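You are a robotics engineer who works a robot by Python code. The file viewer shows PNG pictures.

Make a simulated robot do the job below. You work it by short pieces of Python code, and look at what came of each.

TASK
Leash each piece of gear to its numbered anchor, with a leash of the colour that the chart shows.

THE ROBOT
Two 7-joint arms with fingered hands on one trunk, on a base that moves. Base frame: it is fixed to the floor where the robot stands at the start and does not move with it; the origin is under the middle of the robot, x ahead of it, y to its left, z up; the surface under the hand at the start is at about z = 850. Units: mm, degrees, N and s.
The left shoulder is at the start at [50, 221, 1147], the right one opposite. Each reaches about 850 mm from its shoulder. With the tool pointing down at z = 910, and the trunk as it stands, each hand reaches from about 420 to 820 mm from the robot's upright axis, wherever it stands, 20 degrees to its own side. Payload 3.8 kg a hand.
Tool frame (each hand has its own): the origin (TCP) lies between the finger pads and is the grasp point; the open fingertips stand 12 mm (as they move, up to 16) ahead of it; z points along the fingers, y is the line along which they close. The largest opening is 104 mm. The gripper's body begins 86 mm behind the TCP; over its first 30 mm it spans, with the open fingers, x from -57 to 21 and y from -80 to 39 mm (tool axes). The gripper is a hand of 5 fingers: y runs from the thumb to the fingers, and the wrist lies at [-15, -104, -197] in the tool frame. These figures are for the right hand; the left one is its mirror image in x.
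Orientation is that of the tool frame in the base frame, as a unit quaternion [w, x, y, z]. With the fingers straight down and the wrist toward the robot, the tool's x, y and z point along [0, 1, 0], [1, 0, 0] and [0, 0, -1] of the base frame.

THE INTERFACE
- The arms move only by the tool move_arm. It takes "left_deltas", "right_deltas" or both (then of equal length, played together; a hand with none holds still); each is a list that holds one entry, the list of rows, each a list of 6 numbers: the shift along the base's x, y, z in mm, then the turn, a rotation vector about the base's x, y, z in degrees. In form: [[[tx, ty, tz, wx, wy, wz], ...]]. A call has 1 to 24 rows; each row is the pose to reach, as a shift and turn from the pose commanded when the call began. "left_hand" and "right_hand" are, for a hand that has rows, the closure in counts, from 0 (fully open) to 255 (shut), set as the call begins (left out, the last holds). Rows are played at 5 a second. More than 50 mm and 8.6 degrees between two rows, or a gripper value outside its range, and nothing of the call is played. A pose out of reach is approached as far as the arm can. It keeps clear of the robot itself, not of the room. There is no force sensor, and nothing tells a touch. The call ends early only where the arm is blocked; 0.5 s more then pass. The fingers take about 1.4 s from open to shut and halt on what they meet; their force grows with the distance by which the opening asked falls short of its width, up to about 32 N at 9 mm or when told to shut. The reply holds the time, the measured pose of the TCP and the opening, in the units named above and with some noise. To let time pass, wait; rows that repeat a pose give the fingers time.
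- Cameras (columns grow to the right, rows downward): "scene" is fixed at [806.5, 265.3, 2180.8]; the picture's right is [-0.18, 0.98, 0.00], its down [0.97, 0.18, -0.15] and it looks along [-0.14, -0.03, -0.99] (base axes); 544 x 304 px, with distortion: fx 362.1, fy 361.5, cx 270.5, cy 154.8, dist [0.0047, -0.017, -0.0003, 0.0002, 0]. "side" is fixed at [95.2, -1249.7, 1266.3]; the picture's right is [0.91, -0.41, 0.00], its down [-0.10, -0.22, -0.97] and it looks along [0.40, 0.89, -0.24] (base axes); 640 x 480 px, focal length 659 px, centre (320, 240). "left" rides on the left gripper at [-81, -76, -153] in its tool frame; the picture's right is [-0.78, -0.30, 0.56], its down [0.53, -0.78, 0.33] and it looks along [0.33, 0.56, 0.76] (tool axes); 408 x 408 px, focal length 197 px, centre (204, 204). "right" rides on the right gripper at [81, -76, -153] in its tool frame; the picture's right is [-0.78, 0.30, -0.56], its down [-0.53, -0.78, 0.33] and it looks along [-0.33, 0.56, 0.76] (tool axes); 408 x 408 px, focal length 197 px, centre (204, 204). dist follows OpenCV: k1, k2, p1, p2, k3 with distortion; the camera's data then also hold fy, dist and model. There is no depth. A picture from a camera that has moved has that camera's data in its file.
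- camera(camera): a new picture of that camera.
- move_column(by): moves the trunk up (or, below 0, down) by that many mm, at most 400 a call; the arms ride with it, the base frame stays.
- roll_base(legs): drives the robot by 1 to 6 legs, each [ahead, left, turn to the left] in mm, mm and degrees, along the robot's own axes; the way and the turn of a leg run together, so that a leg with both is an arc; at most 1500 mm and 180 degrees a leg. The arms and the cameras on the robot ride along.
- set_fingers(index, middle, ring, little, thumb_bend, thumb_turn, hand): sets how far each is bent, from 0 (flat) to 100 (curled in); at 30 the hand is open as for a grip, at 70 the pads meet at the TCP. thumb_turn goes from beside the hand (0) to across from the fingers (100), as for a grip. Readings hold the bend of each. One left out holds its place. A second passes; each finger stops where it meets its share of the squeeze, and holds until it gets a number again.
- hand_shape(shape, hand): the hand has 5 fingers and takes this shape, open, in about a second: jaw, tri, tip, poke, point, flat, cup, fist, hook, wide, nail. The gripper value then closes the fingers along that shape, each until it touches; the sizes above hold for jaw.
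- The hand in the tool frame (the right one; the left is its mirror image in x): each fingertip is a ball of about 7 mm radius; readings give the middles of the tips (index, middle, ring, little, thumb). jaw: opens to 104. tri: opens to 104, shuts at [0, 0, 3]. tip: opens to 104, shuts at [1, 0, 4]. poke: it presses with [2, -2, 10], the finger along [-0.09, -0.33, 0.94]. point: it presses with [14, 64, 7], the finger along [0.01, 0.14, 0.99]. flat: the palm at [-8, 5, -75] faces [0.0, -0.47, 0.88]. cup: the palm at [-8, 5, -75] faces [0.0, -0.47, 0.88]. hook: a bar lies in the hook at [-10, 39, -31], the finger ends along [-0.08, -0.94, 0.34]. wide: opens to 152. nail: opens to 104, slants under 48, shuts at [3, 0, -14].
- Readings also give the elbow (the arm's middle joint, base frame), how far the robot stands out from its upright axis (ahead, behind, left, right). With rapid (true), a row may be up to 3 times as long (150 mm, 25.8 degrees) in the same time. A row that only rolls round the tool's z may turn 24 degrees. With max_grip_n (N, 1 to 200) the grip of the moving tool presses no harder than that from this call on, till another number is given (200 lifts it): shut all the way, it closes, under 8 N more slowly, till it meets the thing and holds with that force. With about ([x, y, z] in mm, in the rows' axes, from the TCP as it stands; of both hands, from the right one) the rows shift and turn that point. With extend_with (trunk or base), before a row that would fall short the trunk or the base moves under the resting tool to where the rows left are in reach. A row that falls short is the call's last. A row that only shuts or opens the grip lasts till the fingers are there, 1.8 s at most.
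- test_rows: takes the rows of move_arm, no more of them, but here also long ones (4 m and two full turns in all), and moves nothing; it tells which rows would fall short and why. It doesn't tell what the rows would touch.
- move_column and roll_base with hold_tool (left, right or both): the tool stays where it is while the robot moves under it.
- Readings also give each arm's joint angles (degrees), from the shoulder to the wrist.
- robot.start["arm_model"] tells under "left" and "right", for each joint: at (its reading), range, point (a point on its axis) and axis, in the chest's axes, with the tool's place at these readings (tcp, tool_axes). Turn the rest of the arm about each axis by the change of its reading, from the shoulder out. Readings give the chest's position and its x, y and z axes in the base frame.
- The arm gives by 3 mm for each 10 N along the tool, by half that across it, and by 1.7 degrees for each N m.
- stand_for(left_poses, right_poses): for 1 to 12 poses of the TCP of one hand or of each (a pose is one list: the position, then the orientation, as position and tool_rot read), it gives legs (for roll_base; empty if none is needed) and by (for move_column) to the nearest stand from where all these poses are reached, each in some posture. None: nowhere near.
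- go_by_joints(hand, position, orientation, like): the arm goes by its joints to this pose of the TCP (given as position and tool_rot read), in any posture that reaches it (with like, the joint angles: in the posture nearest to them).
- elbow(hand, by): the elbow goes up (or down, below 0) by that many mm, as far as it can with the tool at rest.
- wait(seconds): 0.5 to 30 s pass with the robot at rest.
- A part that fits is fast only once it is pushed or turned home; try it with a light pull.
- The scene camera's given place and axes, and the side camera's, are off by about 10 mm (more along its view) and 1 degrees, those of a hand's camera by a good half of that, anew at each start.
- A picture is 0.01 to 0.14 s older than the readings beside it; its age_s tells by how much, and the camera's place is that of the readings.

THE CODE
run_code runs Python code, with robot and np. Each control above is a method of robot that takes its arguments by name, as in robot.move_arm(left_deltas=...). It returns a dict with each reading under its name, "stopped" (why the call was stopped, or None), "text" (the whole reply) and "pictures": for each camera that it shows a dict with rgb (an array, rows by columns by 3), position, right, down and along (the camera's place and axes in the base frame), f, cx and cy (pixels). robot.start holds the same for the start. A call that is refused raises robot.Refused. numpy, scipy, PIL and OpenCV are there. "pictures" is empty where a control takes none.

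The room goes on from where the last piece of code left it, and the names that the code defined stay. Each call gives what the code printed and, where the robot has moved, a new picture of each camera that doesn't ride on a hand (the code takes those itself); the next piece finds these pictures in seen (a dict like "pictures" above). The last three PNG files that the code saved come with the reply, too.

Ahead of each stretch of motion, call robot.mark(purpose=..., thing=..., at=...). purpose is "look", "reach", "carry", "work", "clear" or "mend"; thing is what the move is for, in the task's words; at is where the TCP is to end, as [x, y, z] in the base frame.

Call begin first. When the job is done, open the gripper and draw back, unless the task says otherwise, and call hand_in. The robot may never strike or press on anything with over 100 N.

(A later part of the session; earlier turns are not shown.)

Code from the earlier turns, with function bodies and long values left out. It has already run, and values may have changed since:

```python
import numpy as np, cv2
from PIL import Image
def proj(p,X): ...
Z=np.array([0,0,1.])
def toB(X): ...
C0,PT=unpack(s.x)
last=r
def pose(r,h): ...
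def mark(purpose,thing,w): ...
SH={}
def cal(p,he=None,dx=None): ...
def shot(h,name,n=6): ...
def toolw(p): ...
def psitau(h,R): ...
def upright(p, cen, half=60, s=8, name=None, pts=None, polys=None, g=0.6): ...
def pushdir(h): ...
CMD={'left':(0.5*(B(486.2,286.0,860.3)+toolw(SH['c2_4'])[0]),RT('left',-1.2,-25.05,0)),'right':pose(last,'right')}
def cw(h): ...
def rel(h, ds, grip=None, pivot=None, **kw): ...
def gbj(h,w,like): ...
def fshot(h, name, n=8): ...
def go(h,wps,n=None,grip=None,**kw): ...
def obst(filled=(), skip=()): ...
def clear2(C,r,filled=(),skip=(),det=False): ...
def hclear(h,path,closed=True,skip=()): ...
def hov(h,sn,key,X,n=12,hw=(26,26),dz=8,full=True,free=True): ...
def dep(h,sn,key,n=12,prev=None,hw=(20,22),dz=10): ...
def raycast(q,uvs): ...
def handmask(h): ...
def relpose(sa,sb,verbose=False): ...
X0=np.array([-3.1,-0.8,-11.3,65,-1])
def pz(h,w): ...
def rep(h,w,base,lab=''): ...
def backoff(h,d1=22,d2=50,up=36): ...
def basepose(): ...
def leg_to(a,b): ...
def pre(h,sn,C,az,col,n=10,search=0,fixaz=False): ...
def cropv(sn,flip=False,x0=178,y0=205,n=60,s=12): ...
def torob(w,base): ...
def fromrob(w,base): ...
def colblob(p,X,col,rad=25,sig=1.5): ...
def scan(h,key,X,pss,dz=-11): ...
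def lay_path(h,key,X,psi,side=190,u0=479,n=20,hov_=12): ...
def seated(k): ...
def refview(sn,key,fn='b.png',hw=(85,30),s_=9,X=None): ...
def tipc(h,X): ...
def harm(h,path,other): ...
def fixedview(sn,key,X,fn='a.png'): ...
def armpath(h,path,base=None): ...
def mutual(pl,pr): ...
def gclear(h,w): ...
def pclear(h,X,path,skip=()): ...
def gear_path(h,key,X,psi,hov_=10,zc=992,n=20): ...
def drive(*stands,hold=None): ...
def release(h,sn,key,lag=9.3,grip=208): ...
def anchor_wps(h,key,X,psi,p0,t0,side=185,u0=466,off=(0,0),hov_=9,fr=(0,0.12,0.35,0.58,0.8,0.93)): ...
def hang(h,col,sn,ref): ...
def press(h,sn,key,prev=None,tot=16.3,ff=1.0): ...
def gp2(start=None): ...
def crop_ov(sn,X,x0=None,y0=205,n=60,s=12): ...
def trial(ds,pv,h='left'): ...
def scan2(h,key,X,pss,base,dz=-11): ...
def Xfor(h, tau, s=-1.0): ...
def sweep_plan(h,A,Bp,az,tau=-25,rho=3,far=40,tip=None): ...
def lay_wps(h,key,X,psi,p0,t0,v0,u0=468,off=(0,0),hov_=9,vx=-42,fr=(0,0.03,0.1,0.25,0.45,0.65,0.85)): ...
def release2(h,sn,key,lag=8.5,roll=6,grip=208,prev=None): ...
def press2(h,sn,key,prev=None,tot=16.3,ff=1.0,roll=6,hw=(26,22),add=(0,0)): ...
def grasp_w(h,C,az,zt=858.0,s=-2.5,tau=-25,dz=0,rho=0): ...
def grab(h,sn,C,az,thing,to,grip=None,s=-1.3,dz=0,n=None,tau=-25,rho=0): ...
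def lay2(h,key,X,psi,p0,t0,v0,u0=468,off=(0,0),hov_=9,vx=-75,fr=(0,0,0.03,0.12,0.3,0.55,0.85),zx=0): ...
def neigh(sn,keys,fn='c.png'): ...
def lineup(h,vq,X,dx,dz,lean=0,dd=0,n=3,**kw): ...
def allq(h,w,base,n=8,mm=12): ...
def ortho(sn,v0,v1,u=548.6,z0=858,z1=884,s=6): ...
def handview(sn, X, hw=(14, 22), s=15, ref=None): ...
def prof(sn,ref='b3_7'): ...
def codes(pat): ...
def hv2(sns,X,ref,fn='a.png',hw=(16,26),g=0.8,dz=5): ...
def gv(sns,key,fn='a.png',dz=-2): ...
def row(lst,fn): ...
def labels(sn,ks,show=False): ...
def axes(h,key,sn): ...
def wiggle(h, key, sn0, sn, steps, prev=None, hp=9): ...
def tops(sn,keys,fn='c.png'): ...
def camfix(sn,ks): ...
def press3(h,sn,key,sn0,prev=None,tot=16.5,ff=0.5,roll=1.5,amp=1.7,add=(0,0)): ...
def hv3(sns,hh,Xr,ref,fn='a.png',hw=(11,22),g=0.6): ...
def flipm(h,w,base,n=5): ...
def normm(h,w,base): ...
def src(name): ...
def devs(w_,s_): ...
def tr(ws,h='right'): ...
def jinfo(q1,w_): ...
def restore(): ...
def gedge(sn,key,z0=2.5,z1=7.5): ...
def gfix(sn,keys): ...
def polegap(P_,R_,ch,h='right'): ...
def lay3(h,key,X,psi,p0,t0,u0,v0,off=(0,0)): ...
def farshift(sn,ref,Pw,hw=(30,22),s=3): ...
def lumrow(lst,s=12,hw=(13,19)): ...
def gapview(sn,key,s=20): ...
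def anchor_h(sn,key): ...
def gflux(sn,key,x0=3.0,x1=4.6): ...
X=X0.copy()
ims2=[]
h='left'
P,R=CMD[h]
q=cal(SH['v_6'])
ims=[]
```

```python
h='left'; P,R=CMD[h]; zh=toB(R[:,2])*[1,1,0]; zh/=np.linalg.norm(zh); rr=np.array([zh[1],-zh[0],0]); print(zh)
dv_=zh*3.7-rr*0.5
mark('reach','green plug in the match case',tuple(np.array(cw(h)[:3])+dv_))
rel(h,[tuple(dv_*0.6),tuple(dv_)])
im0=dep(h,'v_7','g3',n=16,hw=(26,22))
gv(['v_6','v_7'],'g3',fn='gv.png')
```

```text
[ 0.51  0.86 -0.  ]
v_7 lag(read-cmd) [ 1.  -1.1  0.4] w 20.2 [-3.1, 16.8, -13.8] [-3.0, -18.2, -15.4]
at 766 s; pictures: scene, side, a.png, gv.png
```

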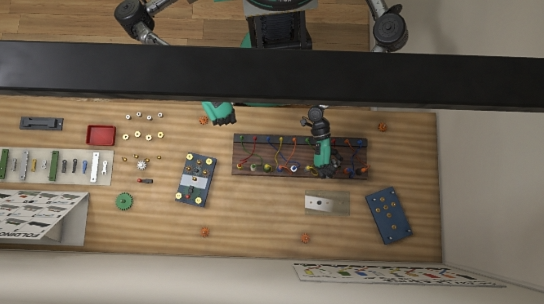

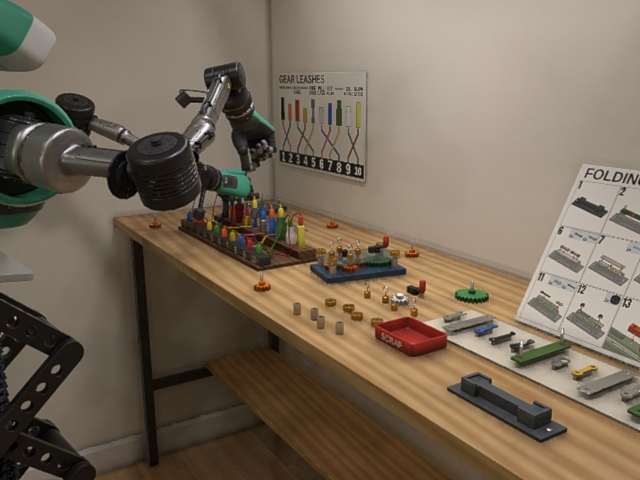

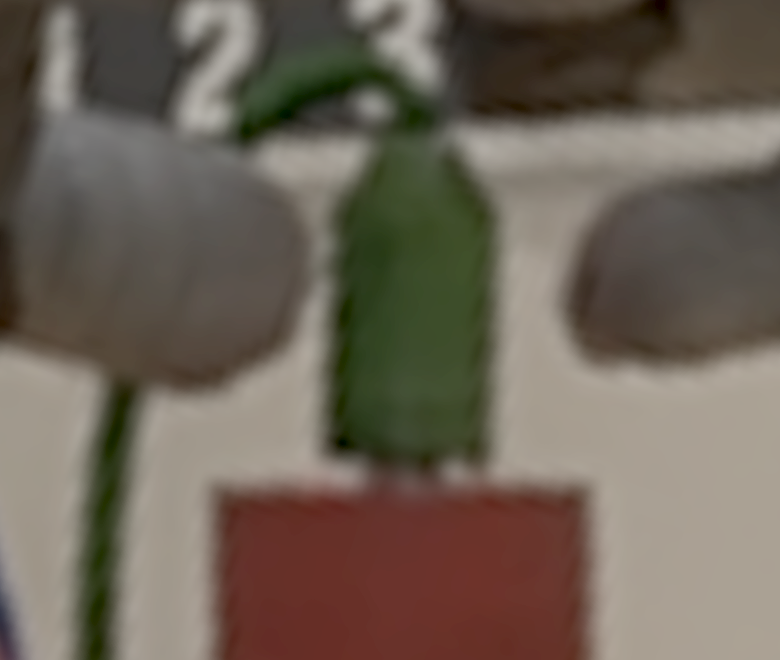

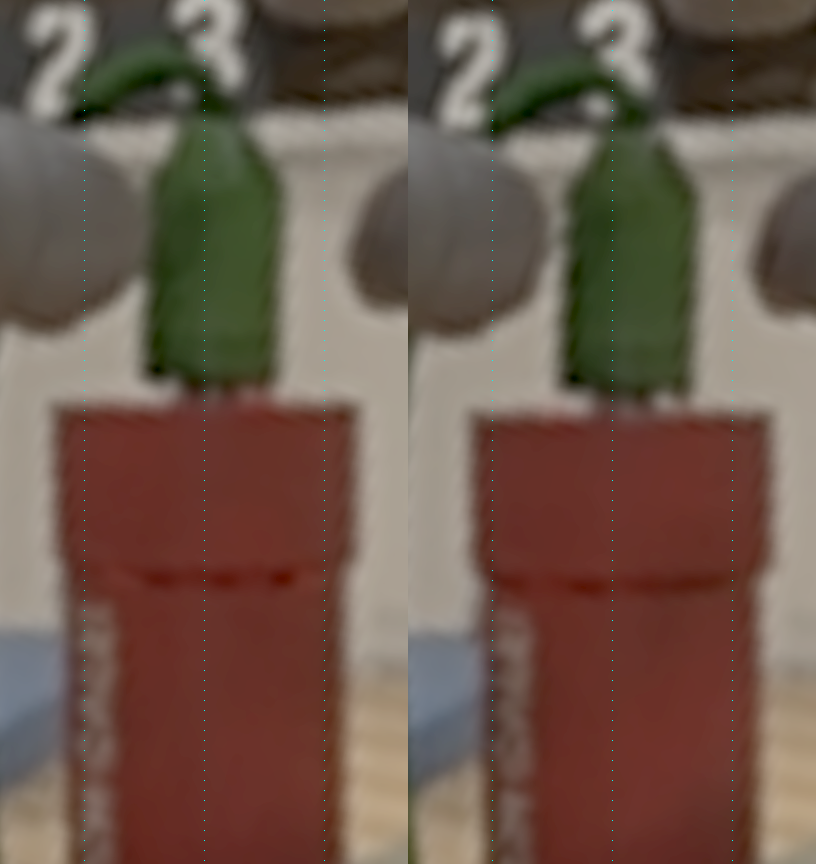

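```python
def crops(sn,keys,dz,hw=(16,12),s=12):
    q=cal(SH[sn]); out=[]
    for k in keys:
        i_,v_=upright(q,PT[k]+Z*dz,hw,s,None,None,None,g=0.7); i_=i_.copy()
        for y in range(0,i_.shape[0],8): cv2.circle(i_,(hw[0]*s,y),0,(0,255,255),1)
        out.append(i_)
    return np.hstack(out)
A1=crops('v_7',['a3','a4','a5'],15); A2=crops('v_7',['g1','g2','g3'],4); A3=crops('v_7',['g4','g5','g6'],4)
Image.fromarray(np.vstack([A1,A2,A3])).save('an.png')
q=cal(SH['v_7']); Pt,Rt=toolw(SH['v_7']); print('cam',toB(q['position']).round(1),'tool',toB(Pt).round(1))
ti=Pt+Rt@np.array([-3.1,16.8,-13.8]); tt=Pt+Rt@np.array([-3.0,-18.2,-15.4]); print(toB(ti).round(1),toB(tt).round(1),toB((ti+tt)/2).round(1))
i_,v_=upright(q,PT['g3']+Z*10,(30,18),15,None,{'i':ti,'t':tt,'m':(ti+tt)/2,'X':Pt+Rt@X[:3]},None,g=0.6)
for t_ in (ti,tt):
    c_=proj(v_,t_); cv2.circle(i_,(int(c_[0]),int(c_[1])),int(7*v_['f']/np.linalg.norm(t_-q['position'])),(0,255,255),1)
Image.fromarray(i_).save('tips.png')
```

```text
cam [527.6 276.2 935.8] tool [681.8 388.  939. ]
[689.4 367.7 942.7] [658.4 384.1 943. ] [673.9 375.9 942.9]
at 766 s; pictures: an.png, tips.png
```

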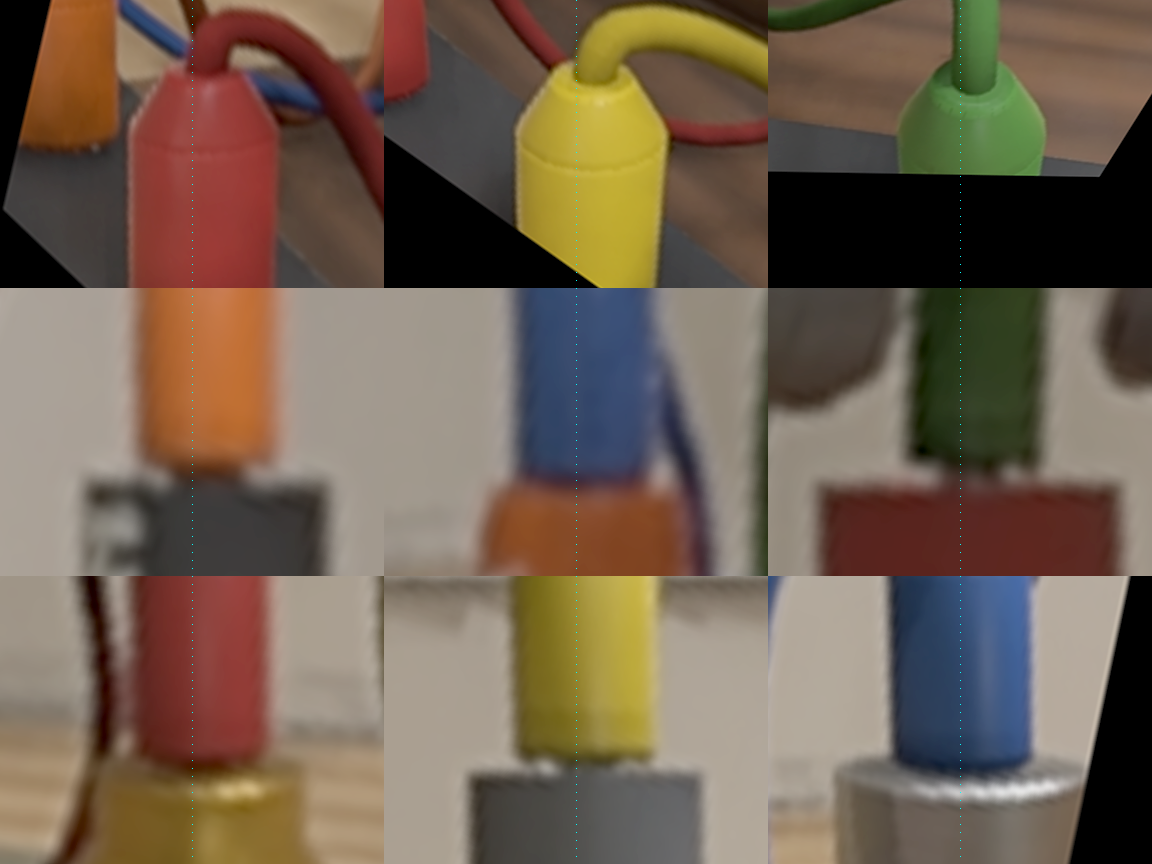

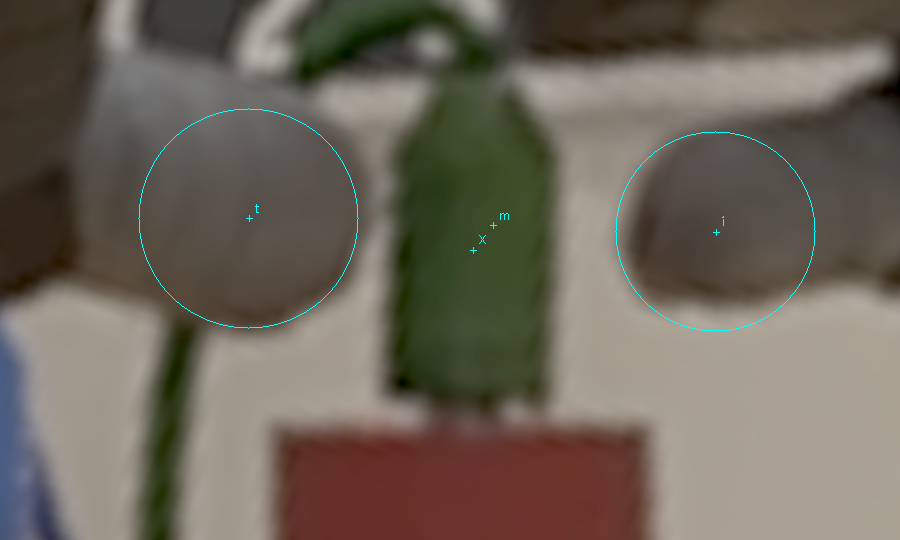

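```python
dv_=zh*2.4-rr*0.6
mark('reach','green plug in the match case',tuple(np.array(cw(h)[:3])+dv_))
rel(h,[tuple(dv_)])
p=shot(h,'v_8',12); q=cal(SH['v_8']); Pt,Rt=toolw(SH['v_8'])
ft=last['left_fingertips']; ti=Pt+Rt@np.array(ft[0]); tt=Pt+Rt@np.array(ft[4]); print(toB(Pt).round(1),toB((ti+tt)/2).round(1))
i_,v_=upright(q,PT['g3']+Z*10,(30,18),15,None,{'i':ti,'t':tt,'m':(ti+tt)/2},None,g=0.6)
Image.fromarray(i_).save('tips.png')
```

```text
[681.9 390.8 938.8] [674.  378.8 942.7]
at 766 s; pictures: scene, side, tips.png
```

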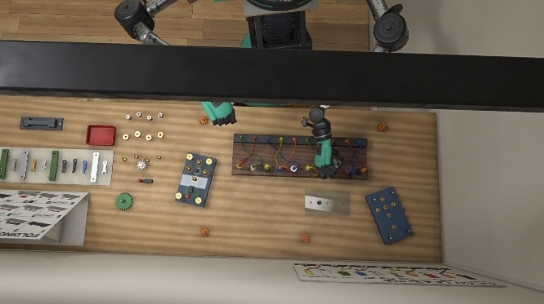

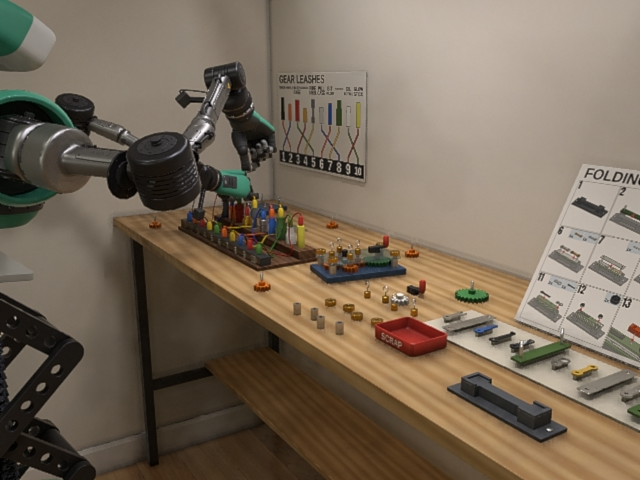

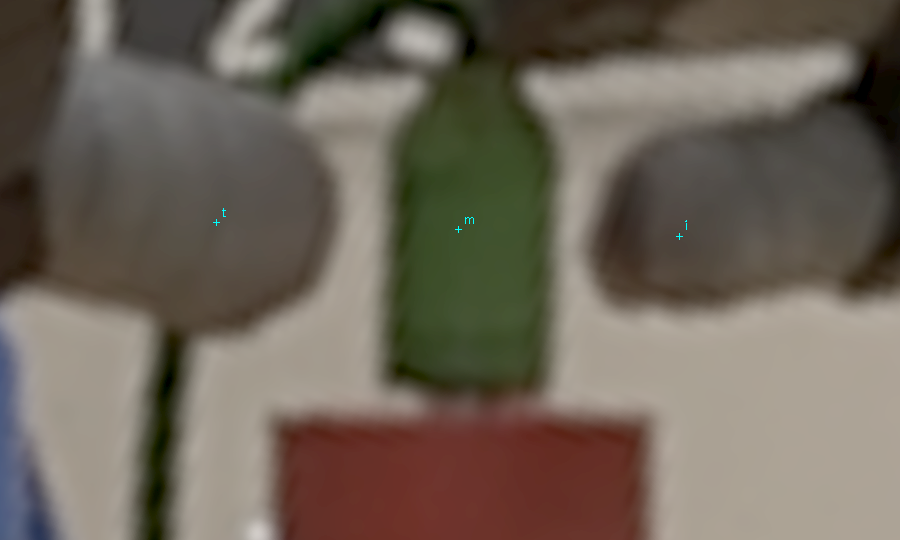

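```python
rel(h,[(0,0,0)],grip=255,max_grip_n=6)
im0=dep(h,'v_8b','g3',n=16,hw=(26,22))
gv(['v_8','v_8b'],'g3',fn='gv.png')
```

```text
v_8b lag(read-cmd) [ 0.4 -0.7  0.2] w 8.3 [-4.3, 9.9, -14.0] [-2.4, -12.4, -15.7]
at 768 s; pictures: scene, side, a.png, gv.png
```

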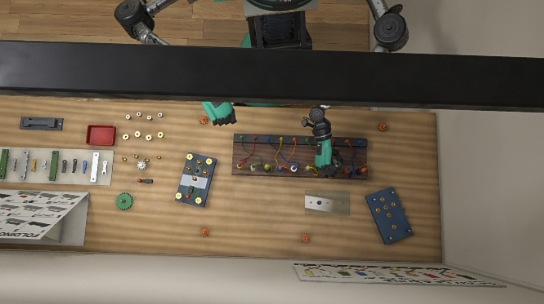

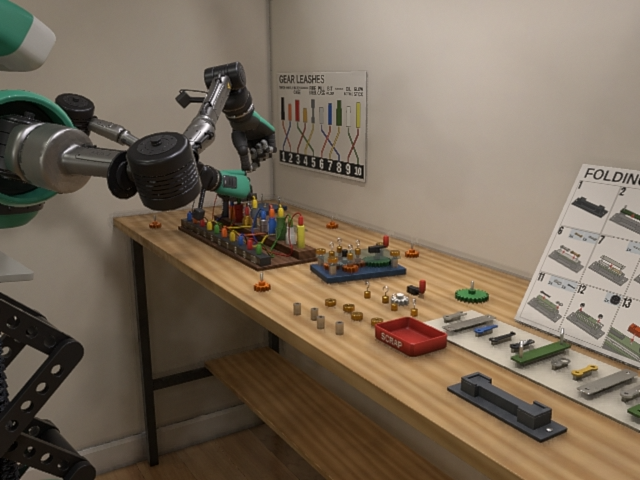

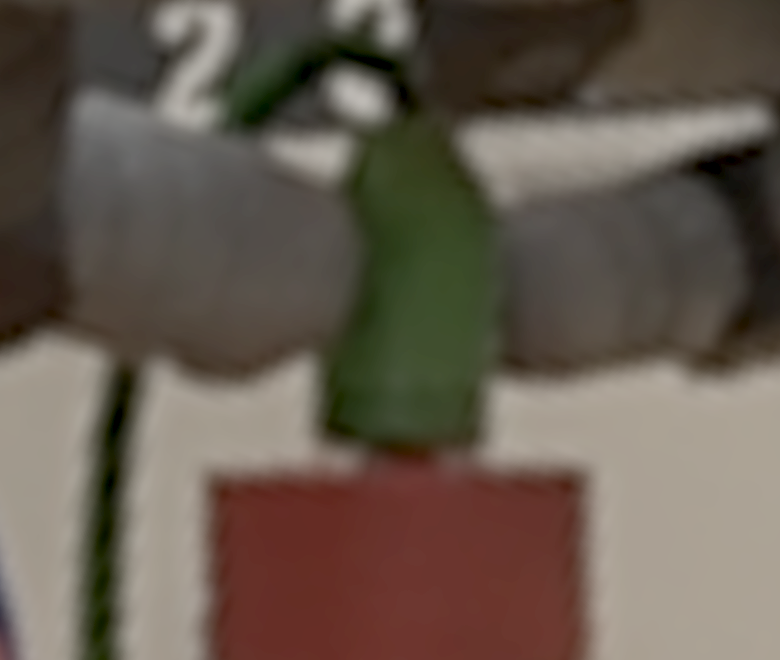

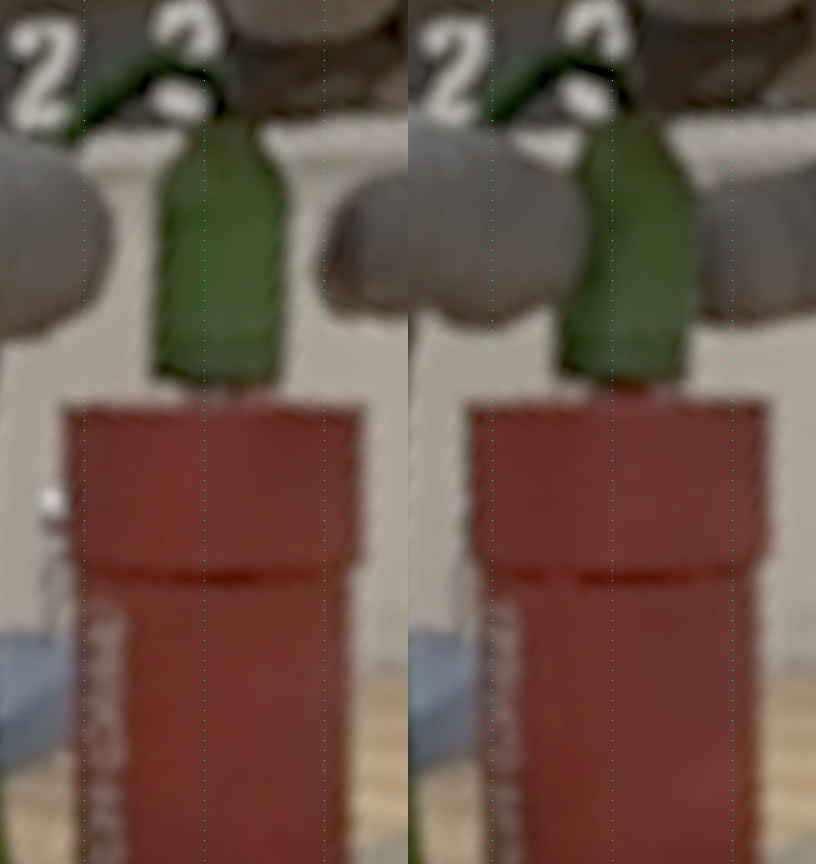

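```python
mark('work','green plug into the match case',tuple(np.array(cw(h)[:3])-Z*8))
d=pushdir(h)*[1,1,0]; a_,r_=axes(h,'g3','v_8b'); pv=PT['g3']+Z*0; print(d.round(2),a_.round(2))
START_G3=CMD[h]
tab=[(1,1,0.1,-0.4,0),(3,3,0.4,-0.9,0.4),(5,5,0.7,-1.2,-0.5),(6.8,6.8,1,-0.2,0.6),(8,7.5,1,-1.2,0),(8,7.5,1,-0.8,0)]
rel(h,[tuple(d*f*0.5-Z*z)+tuple(zh*-1*1.5*k_+(a_*l_+r_*m_)*1.5) for z,f,k_,l_,m_ in tab],pivot=pv,grip=255,max_grip_n=22)
im1=dep(h,'v_9','g3',n=24,prev=im0,hw=(26,22))
gv(['v_8b','v_9'],'g3',fn='gv.png')
```

```text
[ 0.17  0.29 -0.  ] [ 0.83  0.56 -0.  ]
v_9 lag(read-cmd) [ 0.6 -0.8  5.7] w 6.0 [-3.9, 8.8, -15.3] [-1.0, -11.3, -16.3]
at 769 s; pictures: scene, side, a.png, gv.png
```

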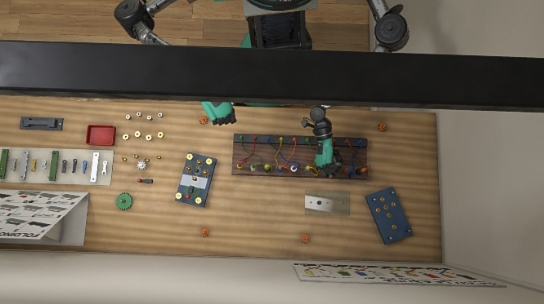

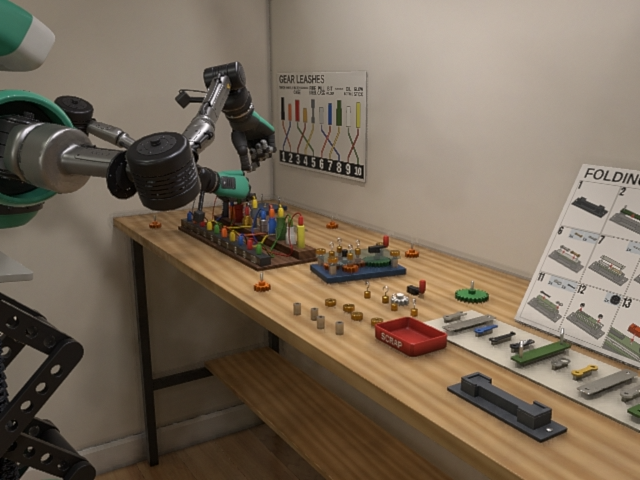

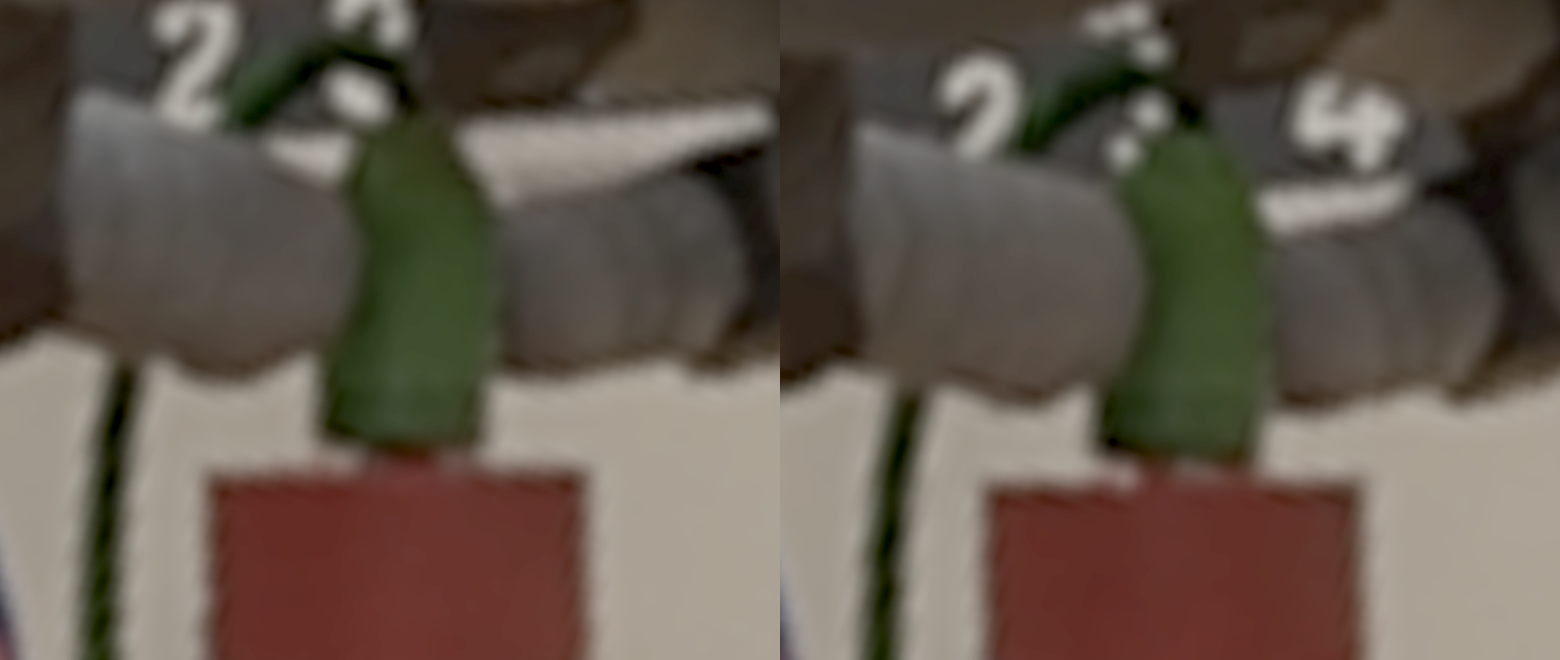

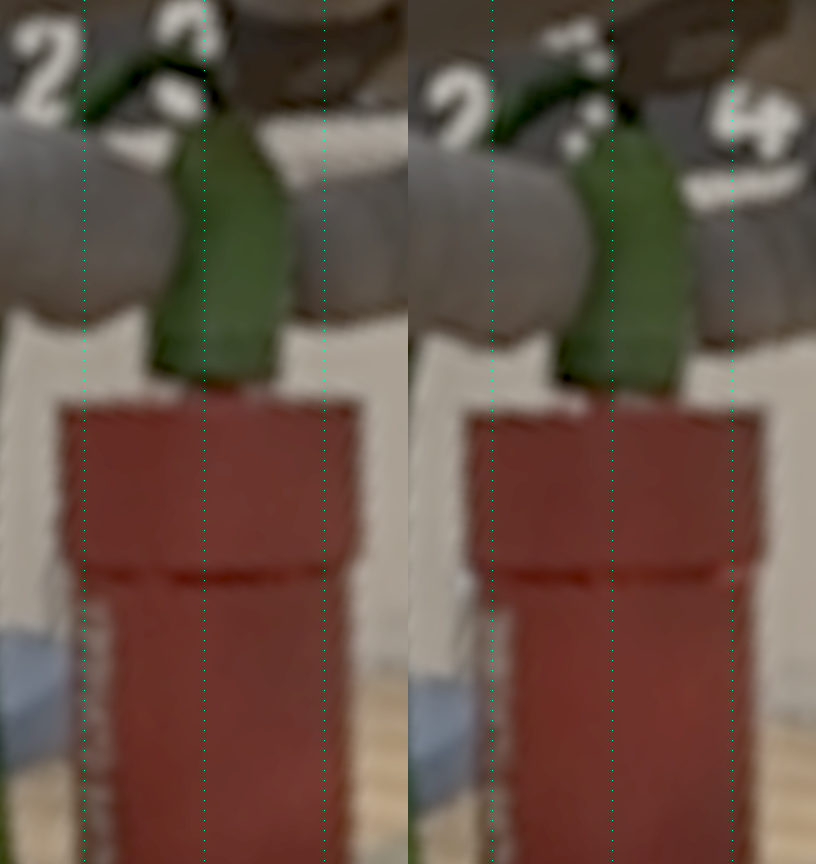

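```python
ks=list(SH); print(len(ks))
out=[]
for k in ks:
    p=SH[k]
    if 'read' not in p or p.get('hand') not in ('left','right'): continue
    try:
        q=cal(p)
    except Exception as e: continue
    d_=PT['g3']+Z*10-q['position']; D=np.linalg.norm(d_); 
    if d_@q['along']<=0: continue
    x,y=proj(q,PT['g3']+Z*10); b=toB(d_)
    if 5<x<403 and 5<y<403 and D<420: out.append('%s(%s t%.0f az%.0f el%.0f D%.0f)'%(k,p['hand'][0],p['read'].get('time',p['read'].get('t',0)) or 0,np.degrees(np.arctan2(b[1],b[0])),np.degrees(np.arcsin(-b[2]/D)),D))
print(' '.join(out)); print(list(last.keys()))
```

```text
327
h18(l t48 az-19 el-5 D300) h19(l t49 az-18 el-10 D304) h20(l t52 az-19 el-10 D304) h21(l t53 az-18 el-11 D306) h22(l t55 az-18 el-11 D308) h23(l t56 az-18 el-11 D308) h24(l t57 az-18 el-12 D307) r1(r t64 az48 el6 D351) h25(l t64 az-19 el-9 D304) h26l(l t66 az-18 el-12 D306) h26r(r t66 az48 el6 D352) h27l(l t66 az-19 el-12 D305) h27r(r t66 az48 el6 D352) h28l(l t68 az-19 el-12 D305) h28r(r t68 az48 el6 D352) h29l(l t68 az-19 el-12 D305) h29r(r t68 az48 el6 D352) h30l(l t69 az-19 el-12 D305) h30r(r t69 az48 el6 D351) h31l(l t70 az-19 el-12 D306) h31r(r t70 az48 el6 D352) h32l(l t72 az-19 el-11 D306) h32r(r t72 az48 el6 D352) h33l(l t74 az-19 el-11 D305) h33r(r t74 az48 el6 D352) h34l(l t76 az-19 el-11 D306) h34r(r t76 az48 el6 D353) h35l(l t77 az-19 el-12 D305) h35r(r t77 az48 el6 D352) h36l(l t78 az-19 el-12 D304) h36r(r t78 az48 el6 D352) h37l(l t80 az-19 el-12 D304) h37r(r t80 az48 el6 D352) h38l(l t82 az-11 el-12 D301) h38r(r t82 az48 el6 D353) c2_0l(l t82 az-11 el-12 D301) c2_0r(r t82 az48 el6 D353) pl0(l t82 az-11 el-12 D301) pl1(l t82 az-11 el-12 D301) pl2(l t83 az-11 el-12 D300) pl3(l t84 az-11 el-12 D301) c2_1l(l t84 az-11 el-12 D301) c2_1r(r t84 az48 el6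 D352) pl4(l t86 az-11 el-12 D301) pl5(l t86 az-11 el-12 D301) pl6(l t88 az-11 el-12 D302) pl7(l t89 az-11 el-12 D301) pl8(l t90 az-12 el-12 D300) c2_2(l t94 az2 el23 D386) c2_3(l t97 az20 el27 D321) c2_4(l t98 az21 el19 D297) c2_5(l t102 az21 el21 D302) c2_6(l t106 az7 el5 D140) c2_7(l t107 az8 el-0 D138) c2_8(l t108 az8 el-1 D138) c2_9(l t109 az8 el-2 D138) c2_10(l t110 az7 el-2 D138) c2_11(l t111 az8 el-2 D139) c2_12(l t111 az8 el-2 D139) c2_13(l t112 az7 el-1 D140) c2_14(l t113 az8 el-4 D138) c2_15(l t114 az8 el-2 D140) c2_16(l t117 az8 el-2 D139) b1_0(r t124 az90 el47 D383) b1_5(r t151 az-13 el-7 D291) b1_6(r t153 az-13 el-9 D293) b1_7(r t154 az-13 el-13 D296) b1_8(r t158 az-21 el11 D323) b1_9(r t159 az-21 el11 D323) b1_13(r t174 az-13 el-9 D290) b1_14(r t175 az-13 el-11 D293) b1_15(r t176 az-13 el-12 D292) b1_16(r t177 az-13 el-12 D292) b1_17(r t178 az-13 el-13 D293) b1_18(r t180 az-14 el-13 D294) b2_3(l t198 az31 el-2 D149) b2_4(l t199 az31 el-9 D151) b2_5(l t200 az32 el-9 D151) b2_6(l t201 az31 el-10 D151) b2_7(l t202 az32 el-13 D152) b2_8(l t204 az31 el-12 D152) b2_9(l t206 az19 el49 D283) g1_3(l t230 az10 el-8 D290) g1_4(l t232 az10 el-11 D293) g1_5(l t233 az10 el-13 D295) g1_6(l t235 az10 el-12 D294) g2_2(l t247 az19 el-10 D176) g2_3(l t249 az19 el-14 D178) g2_4(l t250 az20 el-14 D178) g2_5(l t251 az20 el-17 D179) g2_6(l t252 az21 el-17 D179) g2_7(l t254 az20 el-16 D179) g2_8(l t257 az21 el-14 D179) g2_9(l t258 az21 el-16 D179) g2_10(l t259 az24 el-18 D180) g2_11(l t260 az24 el-20 D181) g2_12(l t262 az24 el-18 D181) g2_13(l t264 az25 el8 D231) r1_7(r t300 az16 el-13 D281) r1_8(r t301 az15 el-15 D284) r1_9(r t303 az15 el-19 D288) r1_10(r t305 az15 el-17 D286) r2_1(l t315 az27 el19 D330) r2_2(l t320 az49 el1 D214) r2_3(l t321 az49 el-2 D214) r2_4(l t322 az49 el-2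 D214) r2_5(l t324 az49 el-6 D217) r2_6(l t324 az49 el-5 D215) r2_7(l t327 az49 el-4 D217) y1_5(l t361 az-2 el-9 D283) y1_6(l t362 az-2 el-11 D285) y1_7(l t364 az-2 el-15 D288) y1_8(l t365 az-2 el-15 D288) y1_9(l t368 az-2 el-13 D287) y1_10(l t369 az-1 el0 D325) y2_0(l t374 az46 el14 D381) y2_1(l t377 az46 el16 D388) y2_2(l t382 az50 el2 D243) y2_3(l t383 az51 el-0 D245) y2_4(l t385 az51 el-3 D245) y2_5(l t387 az51 el-2 D245) b3_4(r t423 az47 el-7 D405) b3_5(r t426 az47 el-7 D405) b3_6(r t428 az33 el1 D363) b3_7(r t439 az42 el-7 D379) b3_8(r t441 az41 el-9 D380) b3_9(r t441 az41 el-9 D380) b3_10(r t442 az41 el-9 D382) b3_11(r t442 az41 el-9 D382) b3_12(r t443 az41 el-9 D382) b3_13(r t445 az41 el-11 D385) b3_14(r t447 az41 el-11 D383) b4_2(l t461 az63 el2 D295) b4_3(l t462 az63 el-1 D296) b4_4(l t464 az63 el-3 D295) b4_5(l t465 az63 el-2 D296) b4_6a(l t466 az63 el-2 D297) b4_6(l t467 az63 el-2 D297) b4_7(l t468 az63 el-2 D296) b4_8(l t470 az63 el-3 D295) b4_9(l t472 az63 el-2 D296) b4_10(l t473 az63 el-2 D296) b4_11(l t474 az63 el1 D293) b4_12(l t476 az63 el-1 D295) b4_13(l t477 az73 el0 D312) b4_14(l t479 az73 el0 D313) b4_15(l t480 az73 el1 D313) b4_16(l t481 az73 el-0 D312) b4_17(l t482 az73 el-1 D314) b4_18(l t484 az73 el-2 D315) b4_19(l t486 az73 el-2 D314) o1_4(l t530 az29 el-8 D332) o1_5(l t531 az29 el-10 D336) o1_6(l t533 az29 el-12 D339) o1_7(l t534 az29 el-12 D338) o1_8(l t536 az29 el-11 D339) o1_9(l t538 az29 el-11 D336) o1_10(l t539 az29 el-11 D335) o1_11(l t541 az29 el-11 D336) o1_12(l t544 az29 el-11 D336) o2_2(l t557 az69 el1 D344) o2_3(l t559 az69 el-1 D347) o2_4(l t562 az69 el-3 D346) o2_5(l t563 az69 el-3 D346) o2_6(l t565 az69 el-3 D345) y3_6(r t610 az40 el-9 D368) y3_7(r t611 az40 el-11 D370) y3_8(r t613 az40 el-13 D373) y3_9(r t615 az41 el-13 D373) y4_2(l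 t628 az69 el2 D383) y4_3(l t629 az69 el0 D385) y4_4(l t630 az69 el0 D386) y4_5(l t632 az69 el-1 D385) y4_6(l t635 az69 el-1 D387) v_0(l t758 az38 el22 D224) v_1(l t760 az37 el0 D196) v_2(l t761 az35 el-1 D181) v_3(l t764 az35 el-1 D182) v_4(l t765 az35 el-1 D181) v_5(l t765 az35 el-1 D181) v_6(l t765 az35 el-1 D181) v_7(l t766 az35 el-1 D178) v_8(l t766 az34 el-1 D176) v_8b(l t768 az34 el-1 D176) v_9(l t769 az35 el-3 D175)
['stopped', 'text', 'time', 'left_position', 'left_tool_rot', 'left_grip_width', 'left_shape', 'left_bend', 'left_fingertips', 'left_joint angles', 'left_elbow', 'right_position', 'right_tool_rot', 'right_grip_width', 'right_shape', 'right_bend', 'right_fingertips', 'right_joint angles', 'right_elbow', "left joints allow a turn about the tool's z of", 'trunk travel left (down, up)', 'robot x, y, heading', 'stands out', 'chest position', 'chest axes', 'pictures']
at 769 s; pictures: none, as the robot has not moved
```

```python
def strip(sns,key='g3',dz=4,hw=(16,28),s=9,g=0.6):
    out=[]
    for sn in sns:
        q=cal(SH[sn]); i_=upright(q,PT[key]+Z*dz,hw,s,None,None,None,g=g)[0].copy(); b=toB(PT[key]-q['position'])
        cv2.putText(i_,'%s az%.0f'%(sn,np.degrees(np.arctan2(b[1],b[0]))),(4,14),0,0.5,(0,255,255),1); out.append(i_)
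    return np.hstack(out)
Image.fromarray(np.vstack([strip(['g2_2','g2_3','g2_4','g2_5','g2_6']),strip(['g2_7','g2_8','g2_9','g2_10','g2_11'])])).save('s1.png')
Image.fromarray(np.vstack([strip(['g2_12','g2_13','r1_8','r2_2','r2_7']),strip(['y1_6','y1_10','y2_3','b4_13','o2_3'])])).save('s2.png')
```

```text
at 769 s; pictures: s1.png, s2.png
```

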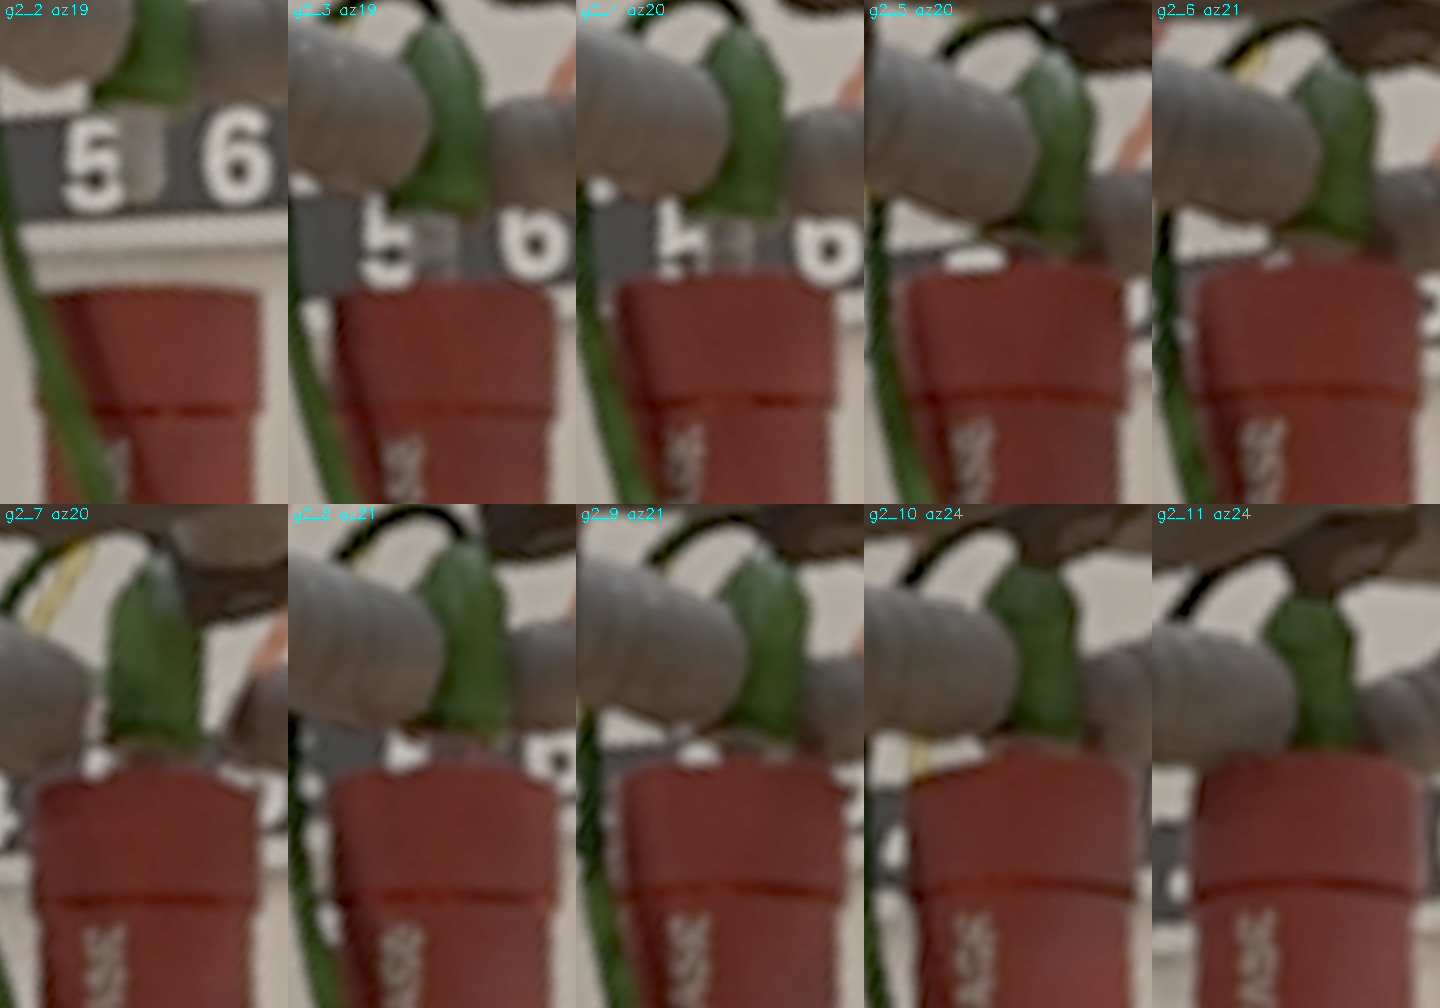

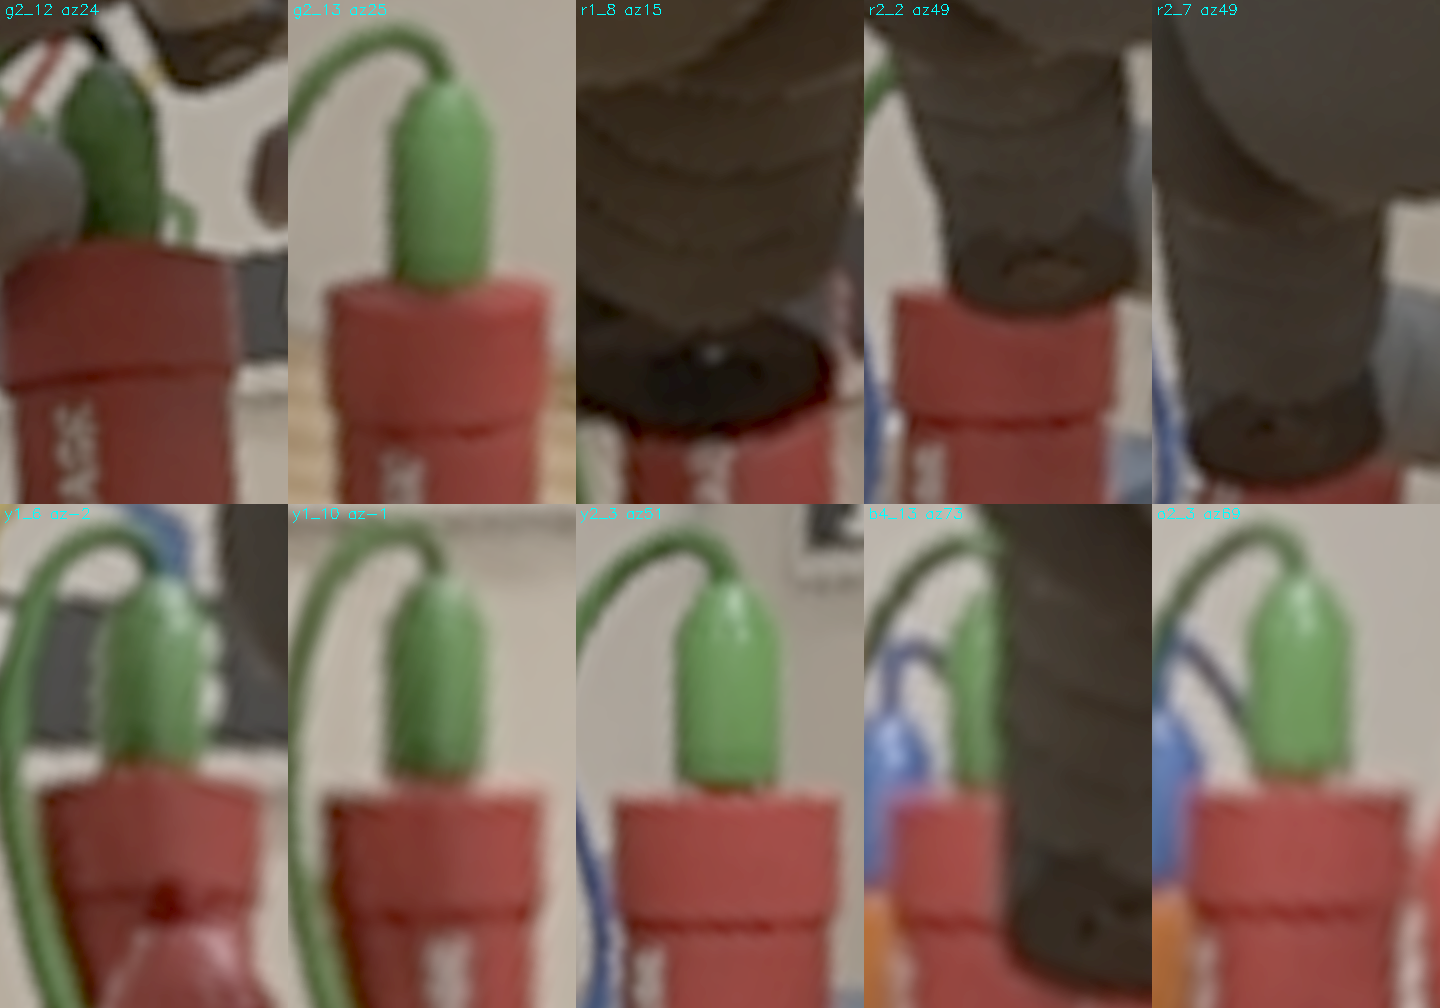

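```python
def info(sn,key='g3'):
    p=SH[sn]; Pt,Rt=pose(p['read'],'left'); ft=p['read']['left_fingertips']
    ti=toB(Pt+Rt@np.array(ft[0])); tt=toB(Pt+Rt@np.array(ft[4]))
    print(sn,'tcp',toB(Pt).round(1),np.round(psitau('left',Rt),1),'mid-PT',((ti+tt)/2-toB(PT[key])).round(1),'thumb-index dz %.1f'%(tt[2]-ti[2]),'w',p['read']['left_grip_width'],ft[0],ft[4])
for sn in ['g2_3','g2_4','g2_5','g2_6','g2_7','g2_8','g2_9','g2_10','g2_11','g2_12','v_8','v_8b','v_9']: info(sn)
print(np.round(cw('left'),1))
for sn in ['y2_3','y2_4','y2_5']: info(sn,'g5')
for sn in ['o2_3','o2_4','o2_5','o2_6']: info(sn,'g7')
```

```text
g2_3 tcp [683.2 385.6 946. ] [-45.   77.6  -1.4] mid-PT [-1.6 -1.6 15.9] thumb-index dz 1.0 w 4.6 [-3.6, 8.0, -12.5] [-2.7, -12.7, -15.4]
g2_4 tcp [683.7 384.6 944.5] [-45.   77.6  -1.4] mid-PT [-1.  -2.6 14.4] thumb-index dz 1.0 w 4.5 [-3.6, 8.0, -12.5] [-2.7, -12.7, -15.4]
g2_5 tcp [684.8 384.8 938.2] [-45.2  77.9  -2. ] mid-PT [ 0.1 -2.8 10.3] thumb-index dz 5.2 w 2.8 [-3.9, 7.6, -14.1] [1.8, -11.4, -15.3]
g2_6 tcp [685.2 385.2 937.6] [-45.1  76.2  -6.3] mid-PT [ 0.5 -3.  10.9] thumb-index dz 5.5 w 2.7 [-3.9, 7.6, -14.1] [3.2, -10.1, -16.7]
g2_7 tcp [683.7 387.6 937.6] [-44.7  76.3  -4.2] mid-PT [-0.2 -0.9  8.5] thumb-index dz -0.9 w 18.1 [-3.3, 14.8, -14.3] [-2.0, -16.3, -14.5]
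g2_8 tcp [682.8 384.8 942.7] [-44.7  76.3  -4.2] mid-PT [-2.1 -3.9 13.4] thumb-index dz 0.4 w 6.4 [-3.7, 9.6, -14.1] [-2.2, -12.3, -16.2]
g2_9 tcp [684.7 384.6 939.2] [-44.7  76.6  -4.6] mid-PT [ 0.7 -3.8 11.5] thumb-index dz 5.2 w 4.4 [-4.3, 8.5, -13.2] [1.9, -10.0, -16.3]
g2_10 tcp [682.8 385.  937.4] [-44.1  73.2 -14.4] mid-PT [-1.5 -3.2 10.5] thumb-index dz 2.4 w 4.4 [-4.3, 8.5, -13.2] [2.2, -10.0, -16.8]
g2_11 tcp [683.8 386.6 933.9] [-44.5  73.5 -16.5] mid-PT [-0.2 -1.6  7.2] thumb-index dz -0.3 w 4.3 [-3.3, 9.2, -14.0] [1.7, -9.7, -15.8]
g2_12 tcp [682.4 384.4 938.6] [-44.6  73.4 -16.1] mid-PT [-1.2 -3.2 11.1] thumb-index dz -8.8 w 21.4 [-1.6, 17.6, -12.5] [-1.0, -18.9, -15.4]
v_8 tcp [682.3 390.9 939. ] [-30.1  63.   -0.9] mid-PT [ 1.4  0.1 13. ] thumb-index dz 0.3 w 20.2 [-3.1, 16.8, -13.8] [-3.0, -18.2, -15.4]
v_8b tcp [682.3 390.8 939. ] [-30.1  63.   -0.9] mid-PT [ 0.8 -0.  12.8] thumb-index dz 2.1 w 8.3 [-4.3, 9.9, -14.0] [-2.4, -12.4, -15.7]
v_9 tcp [683.4 392.1 936.3] [-29.8  62.7  -4.1] mid-PT [ 1.4  1.  11.3] thumb-index dz 1.6 w 6.0 [-3.9, 8.8, -15.3] [-1.0, -11.3, -16.3]
[681.8 392.8 930.5 -30.   62.5  -3.6]
y2_3 tcp [680.7 289.3 948.5] [-34.1  65.   -1.3] mid-PT [-0.9 -4.2 17.7] thumb-index dz 2.0 w 4.7 [-3.9, 9.7, -12.7] [-2.3, -11.8, -15.2]
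y2_4 tcp [680.3 289.7 940.2] [-33.9  65.   -4.2] mid-PT [-1.8 -3.2 10.7] thumb-index dz 1.6 w 3.0 [-2.8, 7.9, -13.1] [-0.7, -11.0, -15.7]
y2_5 tcp [680.6 289.1 942.5] [-34.1  64.8  -1.1] mid-PT [-0.7 -5.1 11.9] thumb-index dz -1.1 w 19.5 [-2.9, 16.8, -14.3] [-3.5, -17.6, -14.6]
o2_3 tcp [677.4 194.6 941. ] [-19.   63.6  -1.5] mid-PT [-2.1 -4.3 17.1] thumb-index dz 1.2 w 5.7 [-4.3, 8.7, -13.0] [-3.1, -13.1, -14.7]
o2_4 tcp [677.1 196.6 929.4] [-19.   63.8  -3.4] mid-PT [-1.6 -2.9  6.7] thumb-index dz 3.2 w 3.5 [-4.3, 8.7, -13.0] [-1.0, -11.0, -16.3]
o2_5 tcp [677.6 196.2 929.3] [-19.1  65.5  -0.6] mid-PT [-0.7 -3.2  6.7] thumb-index dz 3.3 w 3.6 [-3.3, 9.0, -12.9] [-1.0, -11.0, -16.3]
o2_6 tcp [677.8 196.7 931.7] [-19.   65.2  -0.1] mid-PT [ 0.6 -2.4  8.8] thumb-index dz 1.0 w 18.3 [-2.2, 16.8, -12.6] [-2.2, -16.9, -15.1]
at 769 s; pictures: none, as the robot has not moved
```

```python
mark('work','green plug into the match case',tuple(np.array(cw(h)[:3])-Z*2))
pv=PT['g3']+Z*(-4)   # commanded pose lies about 5 mm under the true one
tab=[(0.3,-2,0,-0.3),(0.8,-4.5,1.5,-0.8),(1.5,-6,-1.5,-0.6),(2,-6.5,0.8,-0.6),(2,-5.5,0,-0.6)]
rel(h,[tuple(zh*f-Z*z)+tuple(zh*l_+rr*m_) for z,l_,m_,f in tab],pivot=pv)
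im2=dep(h,'v_10','g3',n=24,prev=im1,hw=(26,22)); info('v_10')
gv(['v_9','v_10'],'g3',fn='gv.png')
```

```text
v_10 lag(read-cmd) [ 0.4 -1.   6.9] w 6.2 [-4.1, 9.5, -13.3] [-0.5, -10.4, -17.4]
v_10 tcp [682.2 391.5 935.8] [-29.9  62.6  -9.6] mid-PT [ 0.7  0.6 10.8] thumb-index dz 1.7 w 6.2 [-4.1, 9.5, -13.3] [-0.5, -10.4, -17.4]
at 771 s; pictures: scene, side, a.png, gv.png
```

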